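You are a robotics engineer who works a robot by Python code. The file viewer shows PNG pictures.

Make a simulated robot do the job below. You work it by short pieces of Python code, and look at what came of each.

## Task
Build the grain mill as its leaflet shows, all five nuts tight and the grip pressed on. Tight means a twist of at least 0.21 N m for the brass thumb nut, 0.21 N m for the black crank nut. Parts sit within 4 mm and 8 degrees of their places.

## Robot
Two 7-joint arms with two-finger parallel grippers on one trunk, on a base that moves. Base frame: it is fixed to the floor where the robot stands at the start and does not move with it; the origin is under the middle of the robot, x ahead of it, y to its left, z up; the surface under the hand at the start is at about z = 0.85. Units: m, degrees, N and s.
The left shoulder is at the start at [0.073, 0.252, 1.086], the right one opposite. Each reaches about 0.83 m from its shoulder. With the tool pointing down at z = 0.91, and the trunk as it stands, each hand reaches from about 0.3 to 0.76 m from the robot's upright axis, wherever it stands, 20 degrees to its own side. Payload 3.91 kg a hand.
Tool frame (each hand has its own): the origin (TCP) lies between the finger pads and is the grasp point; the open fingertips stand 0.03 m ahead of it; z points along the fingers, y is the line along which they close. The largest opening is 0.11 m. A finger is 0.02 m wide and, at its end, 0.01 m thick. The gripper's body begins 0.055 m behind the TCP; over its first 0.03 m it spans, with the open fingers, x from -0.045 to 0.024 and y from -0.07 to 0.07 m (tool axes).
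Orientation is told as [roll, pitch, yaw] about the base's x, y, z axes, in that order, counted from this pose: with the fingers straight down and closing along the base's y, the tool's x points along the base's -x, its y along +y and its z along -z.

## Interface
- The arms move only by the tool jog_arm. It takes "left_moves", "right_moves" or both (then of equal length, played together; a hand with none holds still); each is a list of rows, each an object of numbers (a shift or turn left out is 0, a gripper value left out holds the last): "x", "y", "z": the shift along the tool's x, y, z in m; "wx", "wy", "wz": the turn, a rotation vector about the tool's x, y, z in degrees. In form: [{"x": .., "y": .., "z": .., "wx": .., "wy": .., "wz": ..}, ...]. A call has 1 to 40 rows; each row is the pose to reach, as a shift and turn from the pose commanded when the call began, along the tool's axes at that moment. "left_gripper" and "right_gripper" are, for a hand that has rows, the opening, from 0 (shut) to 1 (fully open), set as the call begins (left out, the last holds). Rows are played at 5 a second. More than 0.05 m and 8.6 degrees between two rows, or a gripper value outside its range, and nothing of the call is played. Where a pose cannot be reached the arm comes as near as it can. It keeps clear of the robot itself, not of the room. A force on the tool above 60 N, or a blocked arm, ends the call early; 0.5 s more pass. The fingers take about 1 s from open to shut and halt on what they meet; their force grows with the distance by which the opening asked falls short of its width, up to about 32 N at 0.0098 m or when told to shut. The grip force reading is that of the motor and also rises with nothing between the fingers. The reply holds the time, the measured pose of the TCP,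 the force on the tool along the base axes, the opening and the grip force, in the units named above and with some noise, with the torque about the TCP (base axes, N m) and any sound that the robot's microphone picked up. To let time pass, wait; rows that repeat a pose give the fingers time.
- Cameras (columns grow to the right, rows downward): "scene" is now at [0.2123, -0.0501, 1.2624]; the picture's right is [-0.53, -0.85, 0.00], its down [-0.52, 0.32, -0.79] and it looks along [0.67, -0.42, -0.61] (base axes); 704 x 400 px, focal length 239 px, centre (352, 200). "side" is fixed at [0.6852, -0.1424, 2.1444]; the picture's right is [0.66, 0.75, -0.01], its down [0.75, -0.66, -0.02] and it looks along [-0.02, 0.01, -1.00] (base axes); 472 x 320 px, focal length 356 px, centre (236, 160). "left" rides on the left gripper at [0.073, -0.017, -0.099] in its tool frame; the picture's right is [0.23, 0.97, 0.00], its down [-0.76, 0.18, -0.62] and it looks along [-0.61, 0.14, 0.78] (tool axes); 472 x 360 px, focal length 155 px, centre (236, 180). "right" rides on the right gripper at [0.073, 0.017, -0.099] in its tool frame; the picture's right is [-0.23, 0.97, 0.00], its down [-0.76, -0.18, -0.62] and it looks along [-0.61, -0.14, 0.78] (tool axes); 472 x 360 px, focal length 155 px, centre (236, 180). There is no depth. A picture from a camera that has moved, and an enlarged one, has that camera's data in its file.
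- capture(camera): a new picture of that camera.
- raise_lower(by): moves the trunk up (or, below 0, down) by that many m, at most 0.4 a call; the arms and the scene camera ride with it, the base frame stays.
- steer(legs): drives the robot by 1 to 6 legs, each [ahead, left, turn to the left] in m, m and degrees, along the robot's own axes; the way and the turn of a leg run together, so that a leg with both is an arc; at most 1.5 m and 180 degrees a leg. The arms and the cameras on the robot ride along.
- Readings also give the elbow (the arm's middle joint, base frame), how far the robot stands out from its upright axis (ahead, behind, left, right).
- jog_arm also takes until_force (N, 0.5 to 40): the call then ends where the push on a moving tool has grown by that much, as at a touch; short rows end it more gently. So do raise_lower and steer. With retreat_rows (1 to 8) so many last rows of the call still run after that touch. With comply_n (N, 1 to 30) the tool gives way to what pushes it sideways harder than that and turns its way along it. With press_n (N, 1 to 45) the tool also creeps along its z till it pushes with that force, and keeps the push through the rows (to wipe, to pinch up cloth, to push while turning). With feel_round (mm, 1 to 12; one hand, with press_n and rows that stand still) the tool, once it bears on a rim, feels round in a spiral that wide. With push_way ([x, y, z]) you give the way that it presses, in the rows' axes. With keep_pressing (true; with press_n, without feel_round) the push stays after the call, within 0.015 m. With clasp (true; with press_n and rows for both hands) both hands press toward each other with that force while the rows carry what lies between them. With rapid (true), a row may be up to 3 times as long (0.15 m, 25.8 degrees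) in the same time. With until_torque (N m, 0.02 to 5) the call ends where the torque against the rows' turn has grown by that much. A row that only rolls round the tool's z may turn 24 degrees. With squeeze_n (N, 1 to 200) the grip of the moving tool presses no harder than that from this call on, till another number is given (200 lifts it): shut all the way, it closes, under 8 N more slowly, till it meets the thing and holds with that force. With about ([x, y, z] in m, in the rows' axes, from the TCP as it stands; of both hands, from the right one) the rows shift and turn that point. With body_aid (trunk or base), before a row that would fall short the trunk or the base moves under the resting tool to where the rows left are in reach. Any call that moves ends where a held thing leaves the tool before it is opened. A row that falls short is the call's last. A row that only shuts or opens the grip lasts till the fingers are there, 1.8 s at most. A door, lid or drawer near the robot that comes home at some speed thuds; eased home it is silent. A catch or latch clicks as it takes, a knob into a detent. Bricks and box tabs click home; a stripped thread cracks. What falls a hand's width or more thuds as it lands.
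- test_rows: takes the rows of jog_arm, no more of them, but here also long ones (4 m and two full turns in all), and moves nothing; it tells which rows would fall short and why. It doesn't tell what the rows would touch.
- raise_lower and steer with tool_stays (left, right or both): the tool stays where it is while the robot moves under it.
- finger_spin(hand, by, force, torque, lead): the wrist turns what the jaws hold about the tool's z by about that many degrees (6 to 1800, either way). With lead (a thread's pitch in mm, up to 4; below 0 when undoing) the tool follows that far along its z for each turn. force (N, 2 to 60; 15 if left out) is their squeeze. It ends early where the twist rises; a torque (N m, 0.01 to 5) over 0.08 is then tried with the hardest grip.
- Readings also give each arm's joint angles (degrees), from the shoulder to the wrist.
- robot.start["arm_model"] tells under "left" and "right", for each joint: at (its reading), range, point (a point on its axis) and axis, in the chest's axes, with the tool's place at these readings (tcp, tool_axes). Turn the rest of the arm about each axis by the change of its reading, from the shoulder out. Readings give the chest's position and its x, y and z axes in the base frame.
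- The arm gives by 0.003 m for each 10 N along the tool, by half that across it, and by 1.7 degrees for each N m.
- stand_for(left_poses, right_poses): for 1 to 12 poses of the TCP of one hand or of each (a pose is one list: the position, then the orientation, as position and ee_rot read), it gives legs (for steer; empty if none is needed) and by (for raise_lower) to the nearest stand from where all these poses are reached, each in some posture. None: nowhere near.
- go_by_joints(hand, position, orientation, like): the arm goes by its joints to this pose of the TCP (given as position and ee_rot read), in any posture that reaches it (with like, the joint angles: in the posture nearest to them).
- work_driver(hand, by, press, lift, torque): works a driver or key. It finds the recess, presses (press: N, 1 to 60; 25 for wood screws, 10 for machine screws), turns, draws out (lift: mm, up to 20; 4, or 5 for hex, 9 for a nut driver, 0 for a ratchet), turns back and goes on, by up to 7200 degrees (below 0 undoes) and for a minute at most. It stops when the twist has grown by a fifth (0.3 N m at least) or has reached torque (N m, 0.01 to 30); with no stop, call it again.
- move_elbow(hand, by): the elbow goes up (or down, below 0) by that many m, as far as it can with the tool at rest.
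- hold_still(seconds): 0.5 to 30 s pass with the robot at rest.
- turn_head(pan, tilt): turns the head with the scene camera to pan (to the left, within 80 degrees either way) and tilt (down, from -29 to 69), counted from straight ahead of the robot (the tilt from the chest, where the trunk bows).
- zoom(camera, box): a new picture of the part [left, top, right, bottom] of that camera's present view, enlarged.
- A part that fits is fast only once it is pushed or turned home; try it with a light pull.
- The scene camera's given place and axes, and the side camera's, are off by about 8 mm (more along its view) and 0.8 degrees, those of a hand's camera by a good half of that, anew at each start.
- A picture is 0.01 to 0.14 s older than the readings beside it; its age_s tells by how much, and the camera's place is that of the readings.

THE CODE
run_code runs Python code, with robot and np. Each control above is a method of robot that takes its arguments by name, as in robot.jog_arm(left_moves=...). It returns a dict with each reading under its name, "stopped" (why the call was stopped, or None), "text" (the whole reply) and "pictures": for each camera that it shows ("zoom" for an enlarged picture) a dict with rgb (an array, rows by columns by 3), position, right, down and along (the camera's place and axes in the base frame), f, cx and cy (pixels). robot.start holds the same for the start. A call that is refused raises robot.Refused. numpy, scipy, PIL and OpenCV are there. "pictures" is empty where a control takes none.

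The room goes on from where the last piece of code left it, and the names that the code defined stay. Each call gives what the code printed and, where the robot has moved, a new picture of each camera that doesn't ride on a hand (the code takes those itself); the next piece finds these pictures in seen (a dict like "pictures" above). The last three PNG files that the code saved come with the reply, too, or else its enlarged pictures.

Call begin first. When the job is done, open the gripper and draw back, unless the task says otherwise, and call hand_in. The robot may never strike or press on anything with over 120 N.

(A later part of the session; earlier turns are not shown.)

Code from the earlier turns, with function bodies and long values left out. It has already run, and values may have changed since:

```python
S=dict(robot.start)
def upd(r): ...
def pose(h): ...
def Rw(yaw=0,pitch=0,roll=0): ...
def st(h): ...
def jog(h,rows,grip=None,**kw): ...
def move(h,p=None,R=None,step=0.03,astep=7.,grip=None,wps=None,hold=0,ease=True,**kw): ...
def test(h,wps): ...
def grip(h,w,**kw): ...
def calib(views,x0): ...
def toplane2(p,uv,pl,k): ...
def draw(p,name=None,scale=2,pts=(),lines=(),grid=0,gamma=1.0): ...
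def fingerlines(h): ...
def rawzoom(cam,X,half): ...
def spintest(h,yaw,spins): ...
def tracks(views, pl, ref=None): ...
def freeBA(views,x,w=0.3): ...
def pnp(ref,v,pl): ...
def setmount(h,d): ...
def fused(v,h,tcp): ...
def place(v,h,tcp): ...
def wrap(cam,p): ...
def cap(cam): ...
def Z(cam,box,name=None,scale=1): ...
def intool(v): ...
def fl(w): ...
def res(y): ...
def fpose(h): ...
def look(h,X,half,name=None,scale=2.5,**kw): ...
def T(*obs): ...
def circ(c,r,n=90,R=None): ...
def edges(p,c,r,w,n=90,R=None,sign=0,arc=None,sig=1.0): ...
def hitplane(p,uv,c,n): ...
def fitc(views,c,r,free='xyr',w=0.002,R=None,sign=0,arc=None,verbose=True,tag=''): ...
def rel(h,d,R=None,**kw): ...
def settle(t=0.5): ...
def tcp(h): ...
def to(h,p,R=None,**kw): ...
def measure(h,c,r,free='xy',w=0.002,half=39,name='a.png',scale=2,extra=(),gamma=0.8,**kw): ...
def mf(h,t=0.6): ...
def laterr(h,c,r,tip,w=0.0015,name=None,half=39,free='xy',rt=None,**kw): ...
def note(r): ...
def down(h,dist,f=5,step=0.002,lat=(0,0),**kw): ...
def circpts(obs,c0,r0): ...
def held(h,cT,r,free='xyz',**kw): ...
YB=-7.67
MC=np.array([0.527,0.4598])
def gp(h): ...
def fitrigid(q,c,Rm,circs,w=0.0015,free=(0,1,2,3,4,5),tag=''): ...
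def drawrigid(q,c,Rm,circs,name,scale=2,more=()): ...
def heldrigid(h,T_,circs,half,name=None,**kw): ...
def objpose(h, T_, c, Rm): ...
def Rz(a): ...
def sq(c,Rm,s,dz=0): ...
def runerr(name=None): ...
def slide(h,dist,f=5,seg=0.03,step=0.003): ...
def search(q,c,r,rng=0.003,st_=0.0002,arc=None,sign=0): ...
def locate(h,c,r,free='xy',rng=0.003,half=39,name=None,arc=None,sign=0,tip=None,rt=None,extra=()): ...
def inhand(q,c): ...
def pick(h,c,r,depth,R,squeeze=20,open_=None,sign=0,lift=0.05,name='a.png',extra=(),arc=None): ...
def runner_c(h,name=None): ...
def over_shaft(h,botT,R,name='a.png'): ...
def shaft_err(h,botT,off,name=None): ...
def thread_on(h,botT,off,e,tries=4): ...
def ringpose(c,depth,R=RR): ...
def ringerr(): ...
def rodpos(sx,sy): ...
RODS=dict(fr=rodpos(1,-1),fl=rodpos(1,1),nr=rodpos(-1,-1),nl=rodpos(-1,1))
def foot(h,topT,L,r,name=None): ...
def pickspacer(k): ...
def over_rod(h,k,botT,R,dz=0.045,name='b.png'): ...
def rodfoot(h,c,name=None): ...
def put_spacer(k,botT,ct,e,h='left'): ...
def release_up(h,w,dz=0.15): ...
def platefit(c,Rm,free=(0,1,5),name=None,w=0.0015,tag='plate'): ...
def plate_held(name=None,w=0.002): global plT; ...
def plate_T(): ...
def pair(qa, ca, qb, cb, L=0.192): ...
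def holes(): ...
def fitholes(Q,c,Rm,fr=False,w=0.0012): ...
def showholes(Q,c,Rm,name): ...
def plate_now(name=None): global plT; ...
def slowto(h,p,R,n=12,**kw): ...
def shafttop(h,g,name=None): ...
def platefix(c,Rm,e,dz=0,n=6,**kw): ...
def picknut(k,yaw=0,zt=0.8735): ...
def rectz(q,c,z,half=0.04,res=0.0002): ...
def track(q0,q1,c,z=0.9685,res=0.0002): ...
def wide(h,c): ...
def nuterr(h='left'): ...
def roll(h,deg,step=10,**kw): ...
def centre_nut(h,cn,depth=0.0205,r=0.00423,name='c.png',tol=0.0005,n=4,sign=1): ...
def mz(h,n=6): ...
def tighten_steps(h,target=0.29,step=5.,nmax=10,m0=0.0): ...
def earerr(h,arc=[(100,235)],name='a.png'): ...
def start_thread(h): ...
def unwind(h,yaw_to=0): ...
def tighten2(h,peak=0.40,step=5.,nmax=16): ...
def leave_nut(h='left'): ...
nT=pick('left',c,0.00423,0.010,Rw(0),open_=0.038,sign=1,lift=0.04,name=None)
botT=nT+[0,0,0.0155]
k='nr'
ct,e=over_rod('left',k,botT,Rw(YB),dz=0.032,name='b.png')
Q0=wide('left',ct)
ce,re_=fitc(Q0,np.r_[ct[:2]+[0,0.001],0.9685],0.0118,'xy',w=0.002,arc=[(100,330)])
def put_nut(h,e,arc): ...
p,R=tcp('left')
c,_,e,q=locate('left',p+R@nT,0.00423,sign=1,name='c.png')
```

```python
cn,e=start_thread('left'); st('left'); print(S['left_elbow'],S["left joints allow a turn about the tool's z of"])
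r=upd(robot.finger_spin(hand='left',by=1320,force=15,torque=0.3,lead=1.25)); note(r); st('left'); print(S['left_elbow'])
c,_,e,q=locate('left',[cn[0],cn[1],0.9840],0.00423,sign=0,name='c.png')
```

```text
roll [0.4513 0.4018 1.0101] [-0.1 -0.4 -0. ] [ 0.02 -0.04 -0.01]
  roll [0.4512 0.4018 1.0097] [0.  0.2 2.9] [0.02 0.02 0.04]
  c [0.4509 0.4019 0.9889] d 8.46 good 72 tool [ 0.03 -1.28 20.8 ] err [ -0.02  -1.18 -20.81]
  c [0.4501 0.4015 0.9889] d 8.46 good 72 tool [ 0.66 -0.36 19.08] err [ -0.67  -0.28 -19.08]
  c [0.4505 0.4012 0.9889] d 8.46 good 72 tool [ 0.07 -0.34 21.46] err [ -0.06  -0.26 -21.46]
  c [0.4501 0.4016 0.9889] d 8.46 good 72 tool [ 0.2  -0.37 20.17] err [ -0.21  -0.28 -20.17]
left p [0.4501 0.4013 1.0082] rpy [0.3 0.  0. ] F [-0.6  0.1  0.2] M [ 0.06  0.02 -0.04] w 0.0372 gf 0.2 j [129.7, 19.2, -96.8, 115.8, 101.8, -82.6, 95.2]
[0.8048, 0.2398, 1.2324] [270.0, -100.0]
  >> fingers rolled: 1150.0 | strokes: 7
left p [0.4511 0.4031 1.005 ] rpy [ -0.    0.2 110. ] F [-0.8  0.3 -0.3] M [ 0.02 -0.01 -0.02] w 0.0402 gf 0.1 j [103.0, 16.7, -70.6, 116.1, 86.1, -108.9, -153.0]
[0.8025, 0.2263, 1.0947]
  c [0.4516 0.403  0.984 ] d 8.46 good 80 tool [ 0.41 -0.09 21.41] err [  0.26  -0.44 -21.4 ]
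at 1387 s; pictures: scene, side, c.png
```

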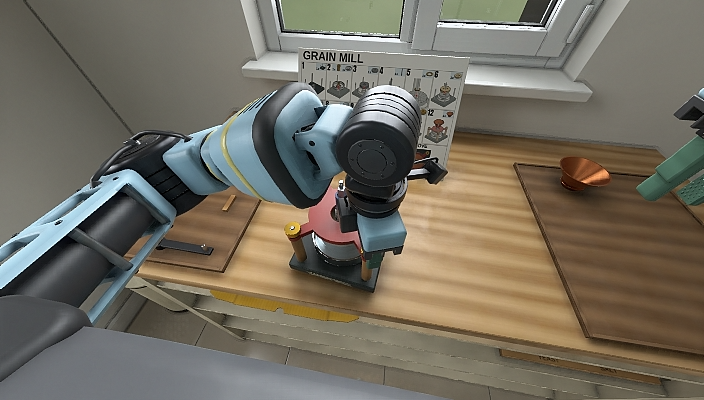

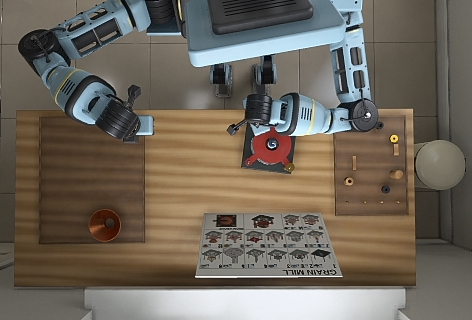

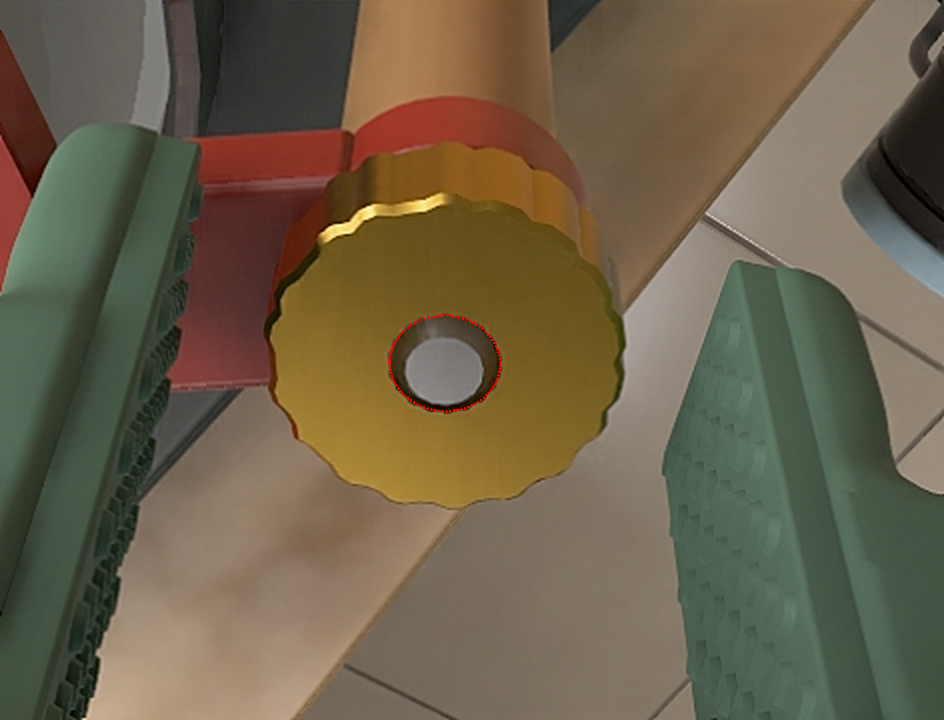

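```python
unwind('left')
cn,e=centre_nut('left',[cn[0],cn[1],0.984],depth=0.0195,tol=0.0007,sign=0)
r=upd(robot.finger_spin(hand='left',by=200,force=15,torque=0.3,lead=1.25)); note(r); st('left')
unwind('left')
cn,e=centre_nut('left',[cn[0],cn[1],0.984],depth=0.019,tol=0.0007,sign=0)
grip('left',0,squeeze_n=200); settle(); st('left')
out=tighten2('left',step=7,nmax=22)
c,_,e,q=locate('left',cn,0.00423,sign=0,name='c.png')
```

```text
c [0.4512 0.4031 0.984 ] d 8.46 good 87 tool [-0.14 -0.06 21.54] err [  0.17  -0.12 -21.53]
  c [0.4513 0.4021 0.984 ] d 8.46 good 85 tool [-0.14 -0.02 20.22] err [  0.19  -0.09 -20.22]
  >> fingers rolled: 200.0 | strokes: 2
left p [0.4513 0.4018 1.0036] rpy [  0.    0.2 159.9] F [-0.5 -0.2  0.6] M [-0.02  0.01  0.01] w 0.0423 gf 0.0 j [105.0, 17.2, -72.7, 116.0, 87.2, -106.9, -103.0]
  c [0.4509 0.4018 0.984 ] d 8.46 good 90 tool [ 1.31 -0.64 19.43] err [ -1.15  -0.64 -19.44]
  c [0.4507 0.4019 0.984 ] d 8.46 good 87 tool [-0.72  0.77 20.74] err [  0.88   0.77 -20.74]
  c [0.4509 0.4023 0.984 ] d 8.46 good 90 tool [-0.61 -0.36 18.29] err [  0.73  -0.36 -18.29]
  c [0.4494 0.402  0.984 ] d 8.46 good 90 tool [ 0.77 -0.62 17.65] err [ -0.64  -0.63 -17.65]
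left p [0.4502 0.4035 1.0012] rpy [-0.1 -0.4  0.2] F [-0.1 -1.8  0.9] M [-0.03  0.04  0.02] w 0.027 gf 32.1 j [115.8, 19.5, -84.2, 116.3, 93.0, -95.1, 97.3]
0 yaw -6.7 Mz now 0.22 rest [ 0.006 -0.015  0.095] F [ 1.  -4.   0.5] w 0.027
1 yaw -13.6 Mz now 0.09 rest [0.   0.   0.07] F [-1.  -0.1  0.3] w 0.0263
2 yaw -21.1 Mz now -0.04 rest [-0.023 -0.02  -0.075] F [ 0.2 -0.9  0.8] w 0.0255
3 yaw -27.6 Mz now 0.13 rest [-0.015  0.047  0.065] F [-0.5  0.3  0.9] w 0.0253
4 yaw -34.8 Mz now 0.21 rest [0.002 0.035 0.115] F [-2.  -0.1  2.3] w 0.0253
5 yaw -41.6 Mz now 0.22 rest [ 0.027 -0.023  0.125] F [-2.3 -4.   1.7] w 0.0253
6 yaw -48.6 Mz now 0.29 rest [0.064 0.01  0.125] F [-0.6 -0.1  2.9] w 0.0253
7 yaw -55.6 Mz now 0.29 rest [-0.007  0.     0.115] F [-0.6  0.2  0.3] w 0.0253
8 yaw -62.6 Mz now 0.26 rest [-0.004 -0.003  0.125] F [ 0.3  0.1 -1.1] w 0.0253
9 yaw -69.8 Mz now 0.25 rest [-0.002 -0.028  0.16 ] F [ 3.4 -1.8  0. ] w 0.0253
10 yaw -76.6 Mz now 0.26 rest [-0.042  0.01   0.115] F [-0.1 -0.3  0. ] w 0.0253
11 yaw -83.6 Mz now 0.33 rest [0.043 0.011 0.18 ] F [-0.8 -0.2  2.6] w 0.0253
12 yaw -90.5 Mz now 0.35 rest [-0.023  0.019  0.175] F [0.3 0.4 0.9] w 0.0253
13 yaw -97.5 Mz now 0.34 rest [-0.005 -0.024  0.175] F [-2.5 -1.5 -0.8] w 0.0253
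14 yaw -104.6 Mz now 0.4 rest [-0.039  0.006  0.19 ] F [-1.8 -0.  -0.4] w 0.0254
15 yaw -111.8 Mz now 0.42 rest [-0.002  0.078  0.215] F [-0.3 -2.7  0.2] w 0.0254
  c [0.4504 0.4029 0.984 ] d 8.46 good 61 tool [ 1.15 -0.11 18.6 ] err [  0.34   1.05 -18.61]
at 1439 s; pictures: scene, side, c.png
```

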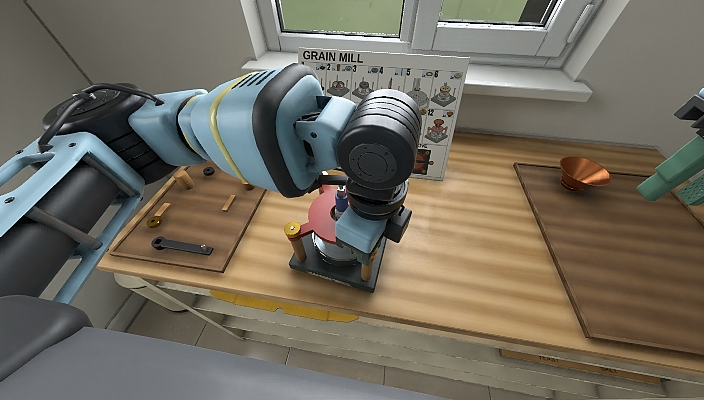

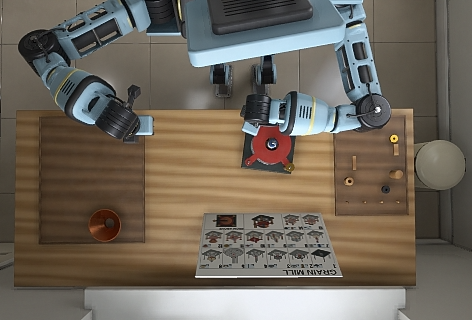

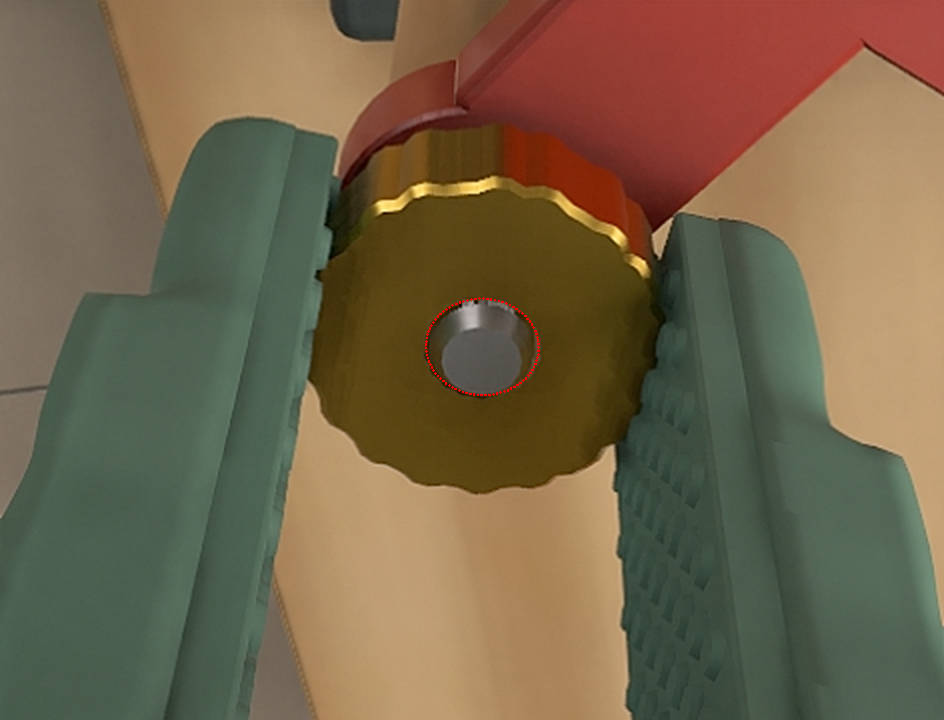

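```python
leave_nut()
move('left',[0.50,0.66,1.125],Rw(0))
c=picknut('nutB'); st('left')
c,_,e,q=locate('left',c,0.00423,sign=1,rng=0.006,name='a.png')
look('scene',[0.52,0.85,0.87],80,'b.png',1.5)
```

```text
left p [0.5038 0.9035 0.9356] rpy [-0.1 -0.2  0.2] F [-0.4  0.2 -0.4] M [-0.06 -0.04 -0.01] w 0.04 gf 0.0 j [115.4, 84.2, -95.1, 99.1, 89.3, -85.0, 15.4]
  c [0.5038 0.906  0.8735] d 8.46 good 89 tool [ 0.4   1.44 62.3 ] err [ -0.11   1.32 -62.31]
at 1453 s; pictures: scene, side, a.png, b.png
```

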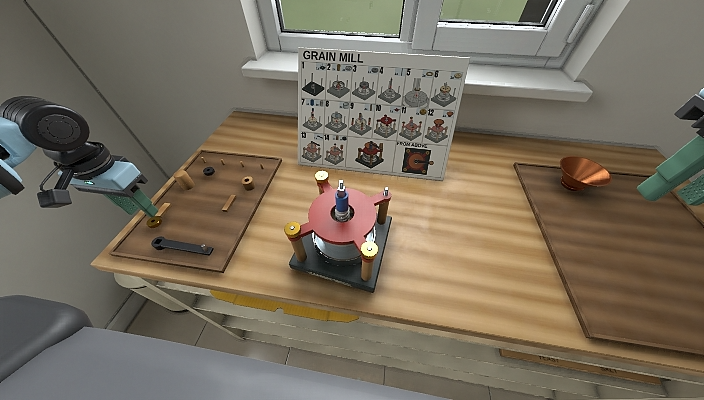

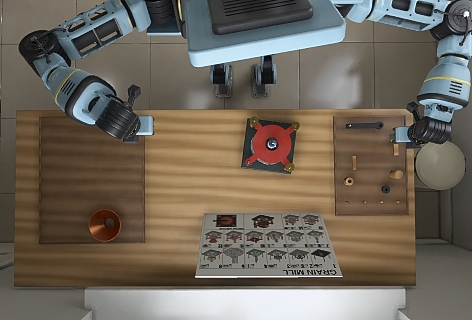

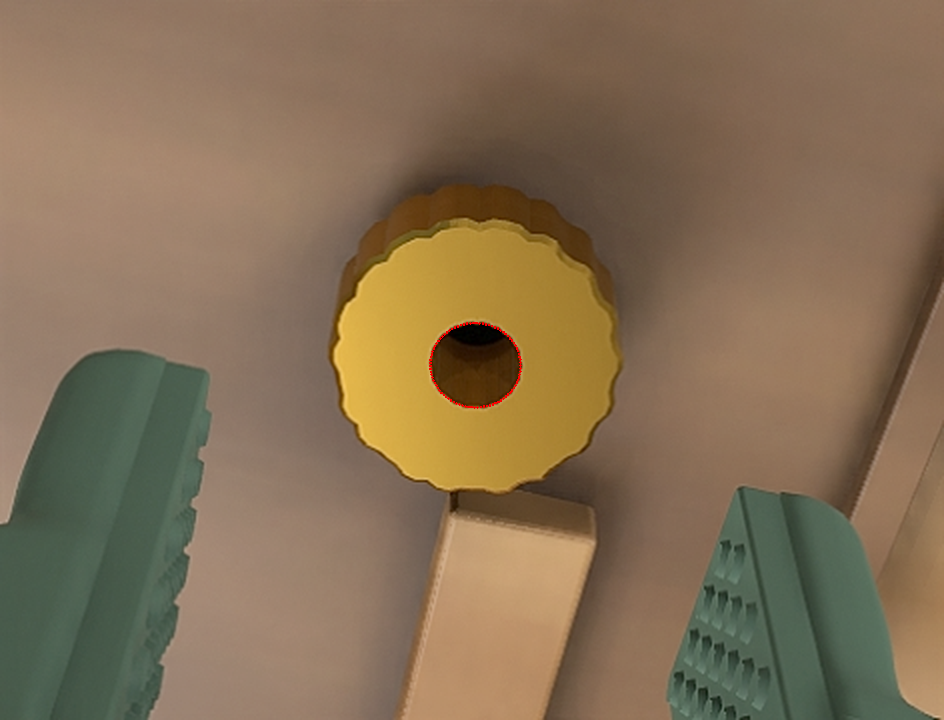

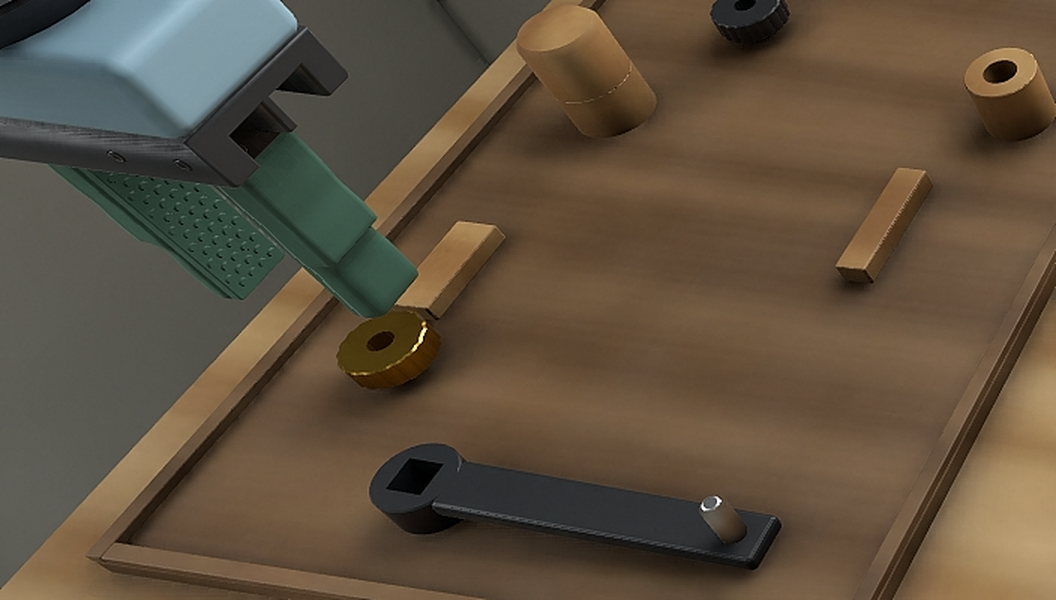

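```python
nT=pick('left',c,0.00423,0.010,Rw(0),open_=0.037,sign=1,lift=0.04,name=None)
botT=nT+[0,0,0.0155]
p,_=pose('left'); move('left',[p[0],p[1]-0.02,1.125],Rw(0))
k='fr'
print(test('left',[(RODS[k]+[0,0,0.14],Rw(YB)),(RODS[k]+[0,0,0.02],Rw(YB)),(RODS[k]+[0,0,0.02],Rw(-90)),(RODS[k]+[0,0,0.02],Rw(-179))]))
move('left',RODS[k]+[0,0,0.14],Rw(YB))
ct,e=over_rod('left',k,botT,Rw(YB),dz=0.032,name='b.png')
Q0=wide('left',ct)
ce,re_=fitc(Q0,np.r_[ct[:2]+[0,0.001],0.9685],0.0118,'xy',w=0.002,arc=[(180,330)])
draw(Q0,'a.png',2,lines=[circ(ce,re_)])
```

```text
c [0.5038 0.906  0.8735] d 8.46 good 90 tool [ 0.38  1.44 62.3 ] err [ -0.1    1.32 -62.31]
  c [0.5037 0.9055 0.8735] d 8.46 good 90 tool [ 0.9  -0.8  35.41] err [ -0.79  -0.87 -35.41]
   down: stopped False tcp [0.504  0.9038 0.8933] F [ 0.1 -0.2  0.1] M [ 0.02  0.01 -0.02]
  c [0.5033 0.9059 0.8735] d 8.46 good 89 tool [ 0.74  2.1  19.8 ] err [ -0.67   2.07 -19.81]
  c [0.5026 0.9062 0.8735] d 8.46 good 89 tool [-0.65  0.27 19.86] err [  0.72   0.2  -19.86]
left p [0.5008 0.906  0.8939] rpy [-0.2  0.2 -0.2] F [-0.8  0.2  0.6] M [ 0.01  0.01 -0.01] w 0.0254 gf 17.2 j [110.4, 83.1, -96.9, 97.6, 88.1, -78.8, 14.6]
  c [0.5024 0.906  0.8735] d 8.46 good 89 tool [-0.99 -0.21 20.21] err [  0.93  -0.27 -20.21]
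  c [0.5049 0.9055 0.9118] d 8.46 good 84 tool [-1.02 -0.2  20.21] err [  0.96  -0.29 -20.21]
left p [0.5049 0.906  0.9328] rpy [-0.2  0.2 -0.2] F [-0.6  0.5 -0.9] M [-0.02  0.02 -0.01] w 0.0254 gf 16.9 j [113.1, 84.0, -93.2, 98.5, 89.2, -85.1, 14.6]
every row is in reach
left p [0.5868 0.387  1.0521] rpy [ 0.2 -0.1 -7.7] F [ 0.5  0.3 -0.5] M [ 0.01 -0.02  0.01] w 0.0254 gf 17.6 j [121.7, 11.8, -84.9, 82.6, 95.7, -97.4, 63.9]
  c [0.586  0.384  0.9845] d 6.00 good 90 tool [ 0.88 -3.5  67.86] err [ -2.23  -2.91 -32.16]
 c [0.5852 0.3842 0.9685] d 23.60 n 38 in 0.92 med 0.07
at 1470 s; pictures: scene, side, b.png, a.png
```

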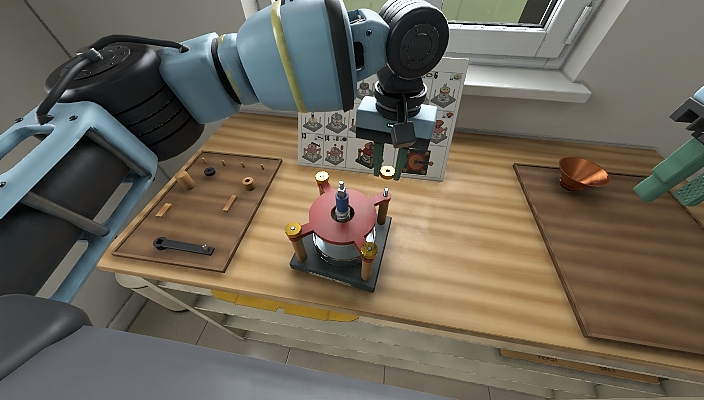

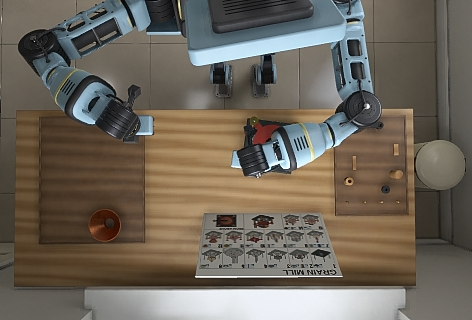

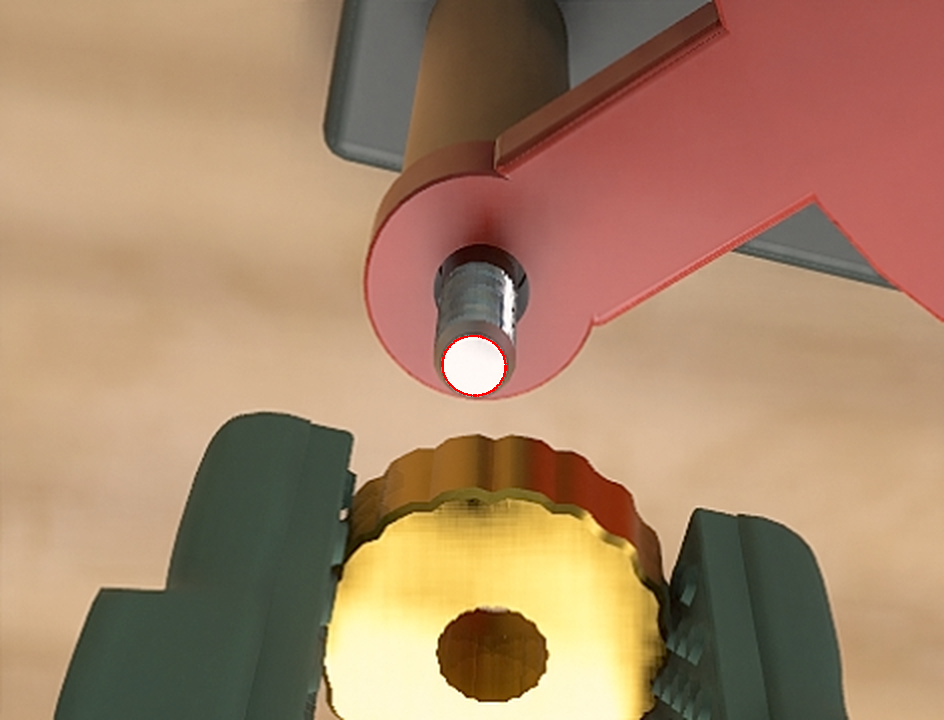

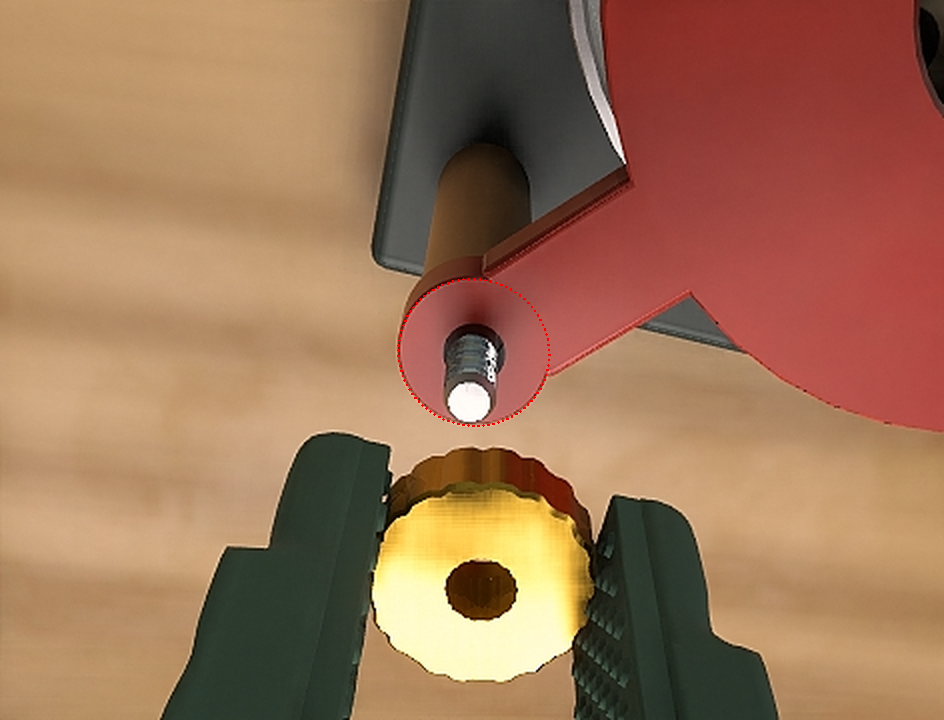

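```python
put_nut('left',e,[(168,265)])
look('scene',ct,40,'b.png',1.5)
```

```text
shift [-0.8  0.4  0. ] err [ 0.43 -0.62 -3.67]
  >> stopped in row 8 (left hand): force
   down: stopped True tcp [0.5829 0.3841 1.0194] F [ 0.1 -0.1 -0.3] M [ 0.04 -0.    0.  ]
nut top z 0.9991988408436583
  c [0.584  0.3838 0.9992] d 8.46 good 84 tool [-1.05 -0.2  20.21] err [  1.07  -0.27 -20.21]
at 1475 s; pictures: scene, side, a.png, c.png, b.png
```

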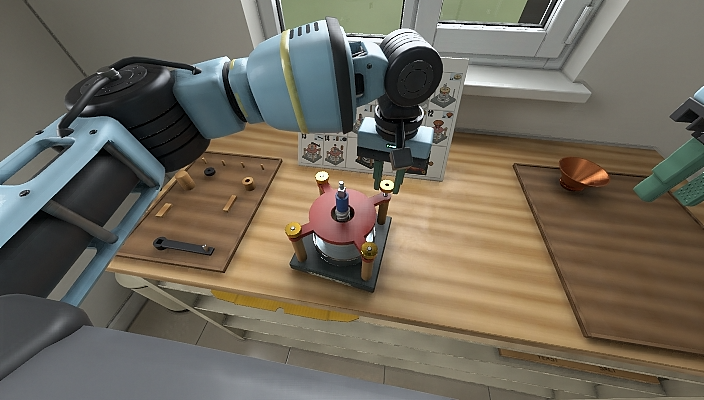

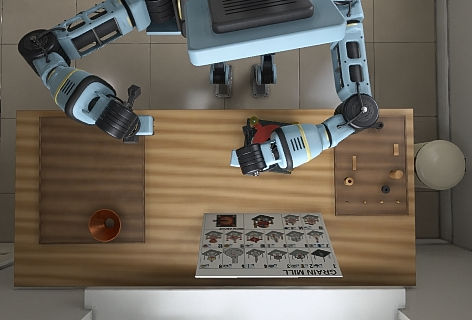

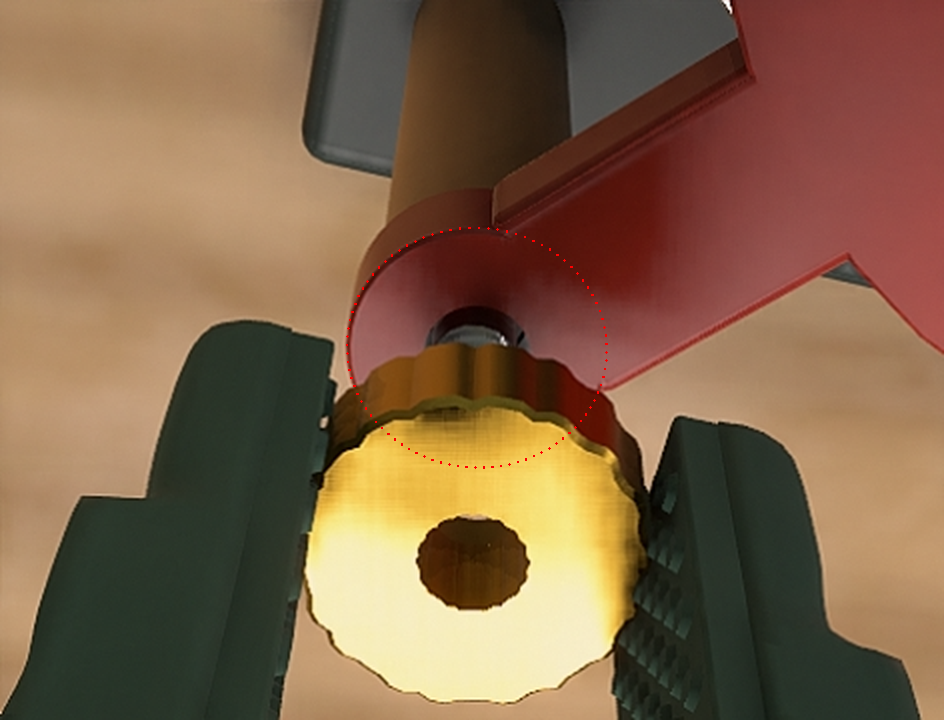

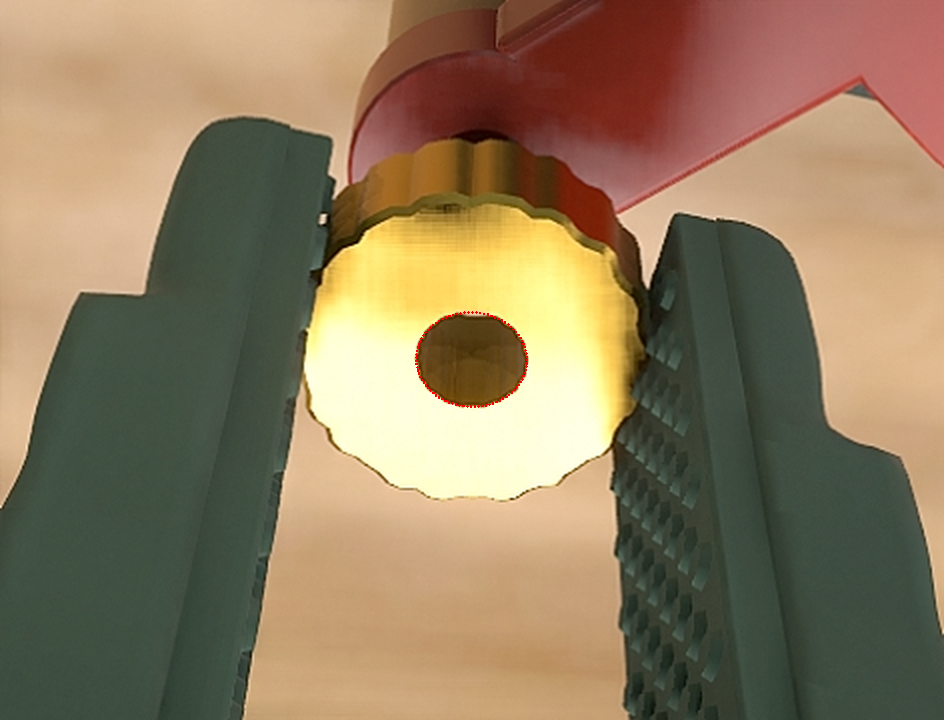

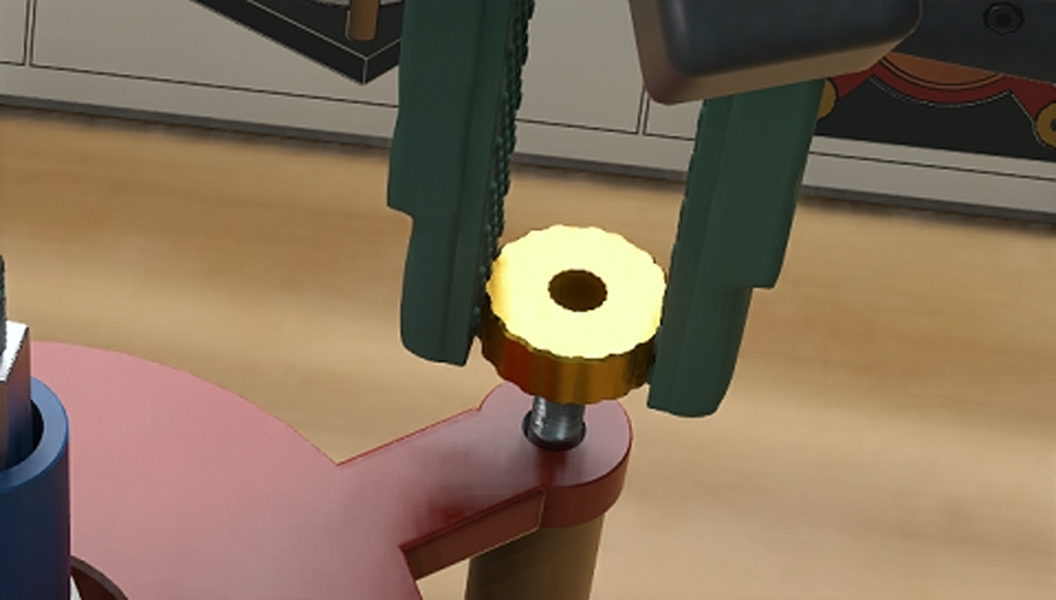

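```python
e=earerr('left',[(168,250)])
rel('left',[e[0],e[1],0.001]); settle(); e=earerr('left',[(168,250)])
r,p,F=down('left',0.013,3.0,step=0.001,lat=e[:2]*0.5)
print('nut top z',p[2]-nT[2])
p,R=tcp('left')
c,_,e,q=locate('left',p+R@nT,0.00423,sign=1,name='c.png')
```

```text
shift [-1.2 -0.2  0. ] err [ 0.81 -0.03  0.8 ]
   shift [-1.   0.4  0. ] err [-0.24 -0.17 -0.04]
  >> stopped in row 13 (left hand): force
   down: stopped True tcp [0.5846 0.3842 1.0096] F [-3.4  1.8 -0.3] M [0.01 0.06 0.02]
nut top z 0.9893961608721908
  c [0.5853 0.384  0.9894] d 8.46 good 68 tool [-0.82 -0.19 20.21] err [  0.76  -0.23 -20.21]
at 1479 s; pictures: scene, side, a.png, c.png
```

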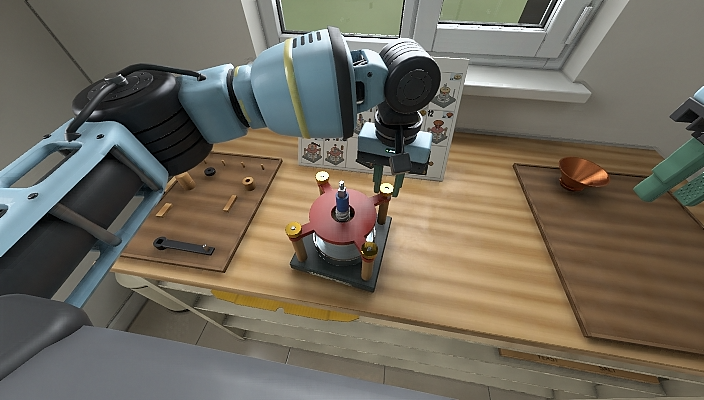

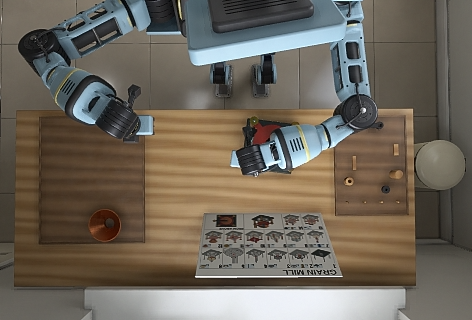

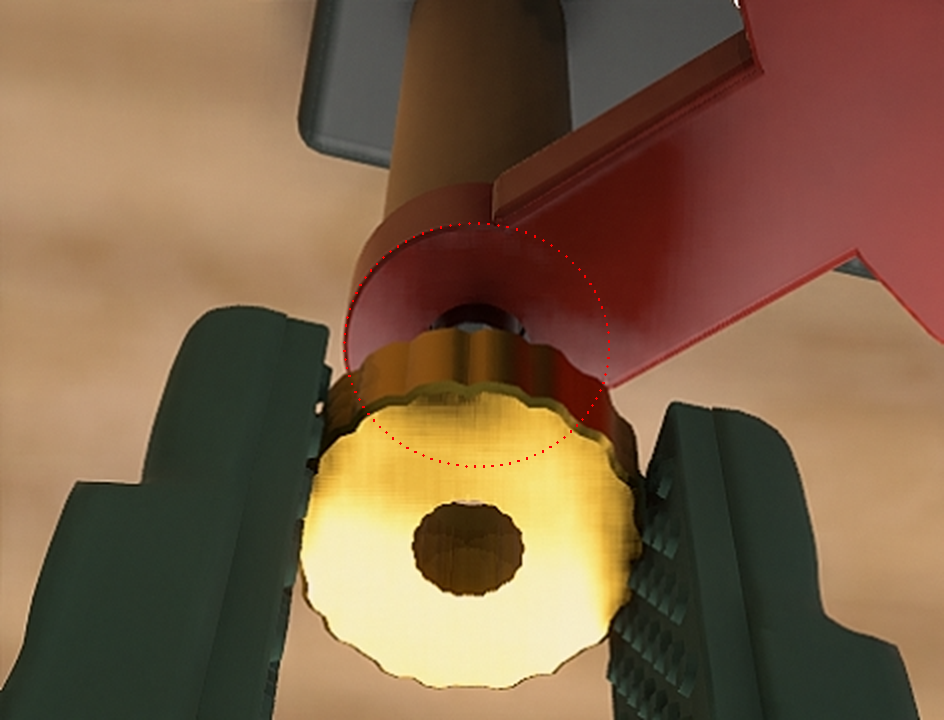

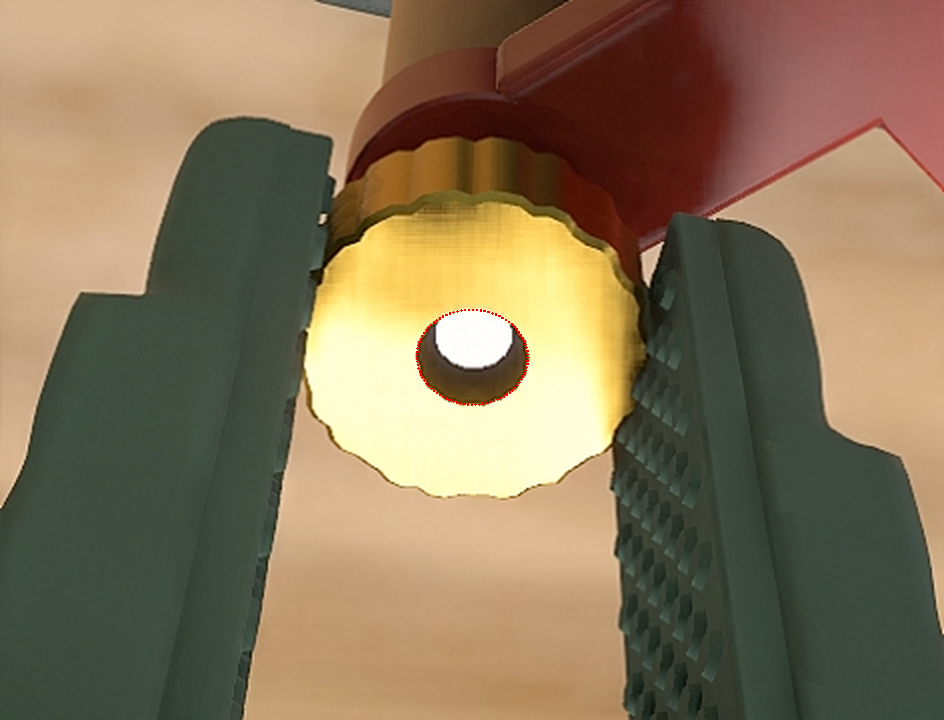

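```python
r=jog('left',[dict(x=0)]*8,press_n=3,comply_n=1.5)
cn,e=start_thread('left'); st('left'); print(S['left_elbow'],S["left joints allow a turn about the tool's z of"])
r=upd(robot.finger_spin(hand='left',by=1320,force=15,torque=0.3,lead=1.25)); note(r); st('left'); print(S['left_elbow'])
c,_,e,q=locate('left',[cn[0],cn[1],0.9840],0.00423,sign=0,name='c.png')
```

```text
roll [0.5856 0.3846 1.0095] [1.5 2.9 3.1] [-0.01  0.02  0.  ]
  roll [0.5869 0.3851 1.0095] [3.6 1.8 1.1] [ 0.04 -0.21  0.01]
  c [0.5857 0.3841 0.9892] d 8.46 good 72 tool [-0.83  0.74 19.28] err [  0.75   0.61 -19.29]
  c [0.5854 0.3835 0.9892] d 8.46 good 73 tool [-0.07  0.65 19.68] err [ -0.02   0.52 -19.68]
left p [0.585  0.3831 1.0088] rpy [-0.4  0.3 -0.4] F [ 0.1 -0.9 -0.3] M [ 0.03  0.01 -0.01] w 0.0373 gf 0.0 j [112.8, 11.6, -80.9, 84.0, 87.8, -98.2, 71.9]
[0.7869, 0.1953, 1.155] [240.0, -100.0]
  >> fingers rolled: 1120.0 | strokes: 7
left p [0.5861 0.3835 1.0033] rpy [ -0.5  -0.5 139.7] F [ 0.2  0.3 -0.2] M [-0.01  0.02 -0.01] w 0.0413 gf 0.1 j [103.7, 8.8, -68.5, 83.7, 76.3, -108.7, -149.4]
[0.7772, 0.1859, 1.1068]
  c [0.5869 0.3837 0.984 ] d 8.46 good 75 tool [ 0.11 -0.2  19.81] err [  0.18   0.31 -19.81]
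at 1551 s; pictures: scene, side, c.png
```

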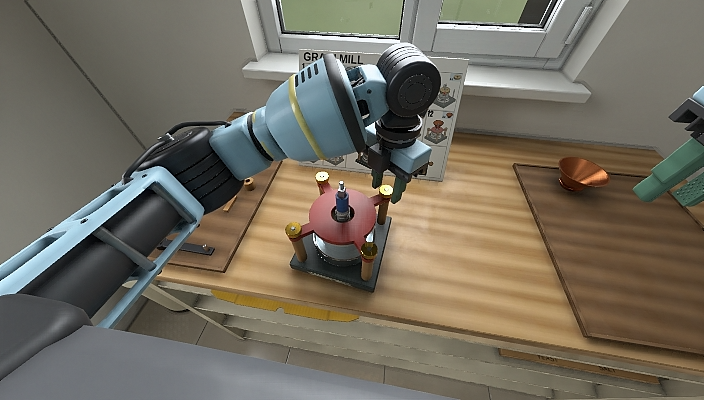

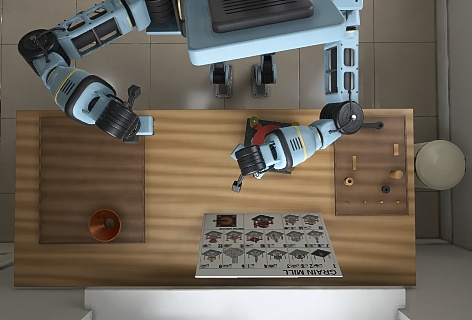

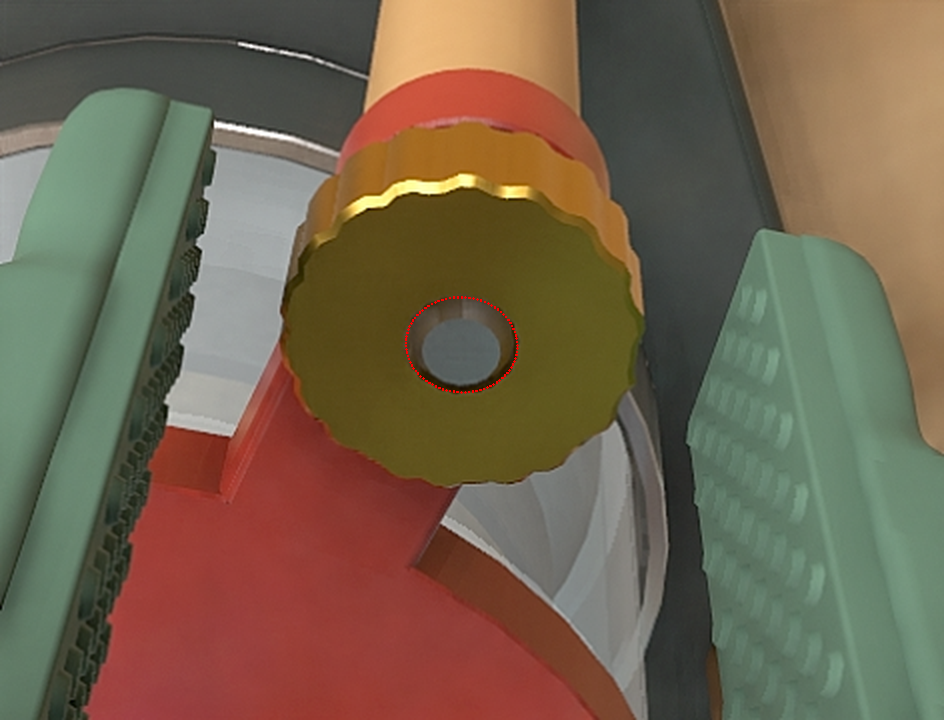

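```python
unwind('left')
cn,e=centre_nut('left',[cn[0],cn[1],0.984],depth=0.0195,tol=0.0007,sign=0)
r=upd(robot.finger_spin(hand='left',by=200,force=15,torque=0.3,lead=1.25)); note(r); st('left')
unwind('left')
cn,e=centre_nut('left',[cn[0],cn[1],0.984],depth=0.0195,tol=0.0007,sign=0)
grip('left',0,squeeze_n=200); settle(); st('left')
out=tighten2('left',step=7,nmax=24)
c,_,e,q=locate('left',cn,0.00423,sign=0,name='c.png')
```

```text
c [0.5867 0.3834 0.984 ] d 8.46 good 82 tool [-0.42  0.69 19.1 ] err [  0.41   0.85 -19.1 ]
  c [0.5856 0.3833 0.984 ] d 8.46 good 90 tool [ 0.92 -0.66 19.26] err [ -0.96  -0.48 -19.27]
  c [0.5859 0.3835 0.984 ] d 8.46 good 89 tool [-0.19 -0.47 19.37] err [  0.16  -0.31 -19.38]
  >> fingers rolled: 200.0 | strokes: 2
left p [0.5862 0.3832 1.0036] rpy [ -0.4   0.  160.1] F [0.5 0.7 1.2] M [ 0.05  0.03 -0.03] w 0.0406 gf 0.2 j [105.2, 9.6, -71.1, 83.9, 78.4, -106.3, -128.6]
  c [0.5859 0.3841 0.984 ] d 8.46 good 85 tool [ 0.87 -0.99 20.  ] err [ -0.88  -0.82 -20.01]
  c [0.5861 0.3837 0.984 ] d 8.46 good 88 tool [ 0.21  0.19 19.63] err [ -0.21   0.36 -19.63]
left p [0.5861 0.3826 1.0036] rpy [0.6 0.  0.2] F [-0.6  1.   0.6] M [0.02 0.03 0.03] w 0.0268 gf 32.2 j [110.8, 10.9, -78.7, 83.8, 84.9, -100.6, 72.4]
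0 yaw -6.8 Mz now 0.1 rest [ 0.017 -0.005  0.05 ] F [-1.   3.6  3.9] w 0.0268
1 yaw -13.9 Mz now 0.12 rest [ 0.054 -0.085  0.075] F [0.7 1.6 2.3] w 0.0268
2 yaw -21.1 Mz now 0.14 rest [0.016 0.02  0.07 ] F [0.  1.1 3. ] w 0.0268
3 yaw -28.0 Mz now 0.06 rest [-0.023 -0.02   0.065] F [ 0.3 -0.1  2.6] w 0.0265
4 yaw -35.1 Mz now -0.04 rest [-0.001 -0.021 -0.02 ] F [-0.1  1.4  2.4] w 0.0255
5 yaw -41.9 Mz now 0.2 rest [0.012 0.017 0.115] F [-0.4  1.8  2. ] w 0.025
6 yaw -48.8 Mz now 0.17 rest [ 0.017 -0.005  0.095] F [1.9 2.8 3.3] w 0.025
7 yaw -55.8 Mz now 0.21 rest [0.002 0.035 0.13 ] F [-0.6  2.7  0.5] w 0.025
8 yaw -62.9 Mz now 0.25 rest [-0.005 -0.017  0.095] F [-0.7  0.8 -0.4] w 0.025
9 yaw -69.7 Mz now 0.3 rest [ 0.003 -0.004  0.135] F [-0.1 -0.2 -0.5] w 0.025
10 yaw -76.7 Mz now 0.33 rest [0.01  0.042 0.13 ] F [-0.4  0.   0.4] w 0.025
11 yaw -83.8 Mz now 0.29 rest [0.016 0.02  0.14 ] F [-0.   2.6  3. ] w 0.025
12 yaw -91.0 Mz now 0.34 rest [-0.001 -0.021  0.18 ] F [-1.1  2.9  2.6] w 0.025
13 yaw -97.6 Mz now 0.41 rest [0.036 0.005 0.185] F [-0.9  2.9  0.7] w 0.025
14 yaw -105.1 Mz now 0.41 rest [-0.01  -0.042  0.195] F [1.3 3.1 0.2] w 0.025
15 yaw -111.7 Mz now 0.44 rest [-0.009 -0.035  0.17 ] F [-0.5  3.7  0.1] w 0.0251
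  c [0.5857 0.385  0.984 ] d 8.46 good 67 tool [ 1.05 -0.36 19.2 ] err [  0.07   1.3  -19.19]
at 1602 s; pictures: scene, side, c.png
```

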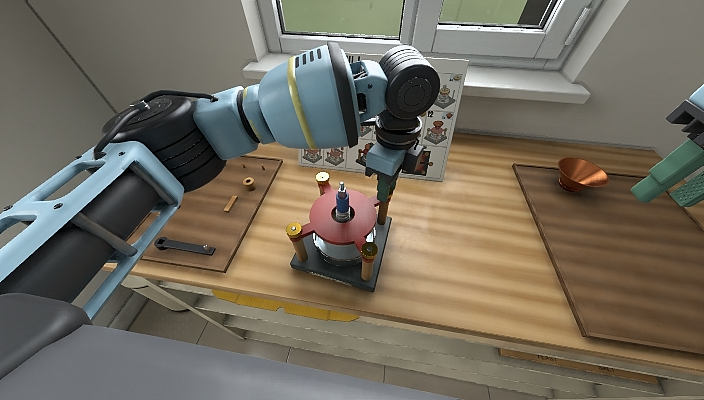

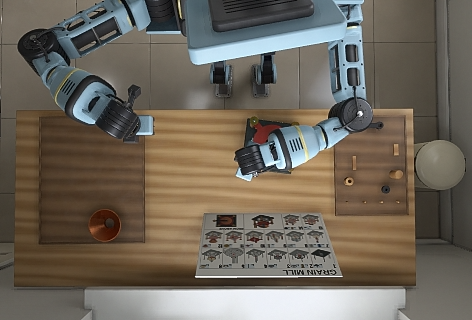

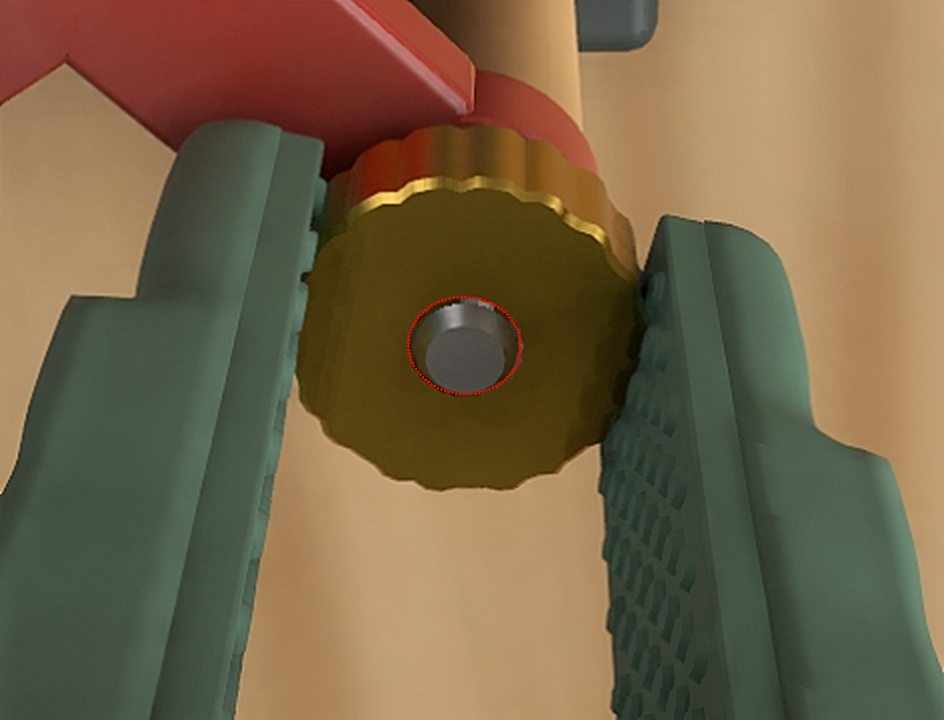

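```python
leave_nut()
move('left',[0.50,0.68,1.16],Rw(0))
st('left')
look('scene',[*MC,0.95],70,'a.png',1.6)
Z('scene',[385,105,455,180],'b.png',1.6)
Z('scene',[295,130,390,175],'c.png',1.8)
```

```text
left p [0.4985 0.6799 1.1567] rpy [ 0.  -0.1  0.1] F [ 0.4 -0.   0.1] M [-0.01  0.    0.03] w 0.0399 gf 0.1 j [131.4, 59.3, -77.2, 110.7, 108.7, -112.0, 56.4]
at 1612 s; pictures: scene, side, a.png, b.png, c.png
```

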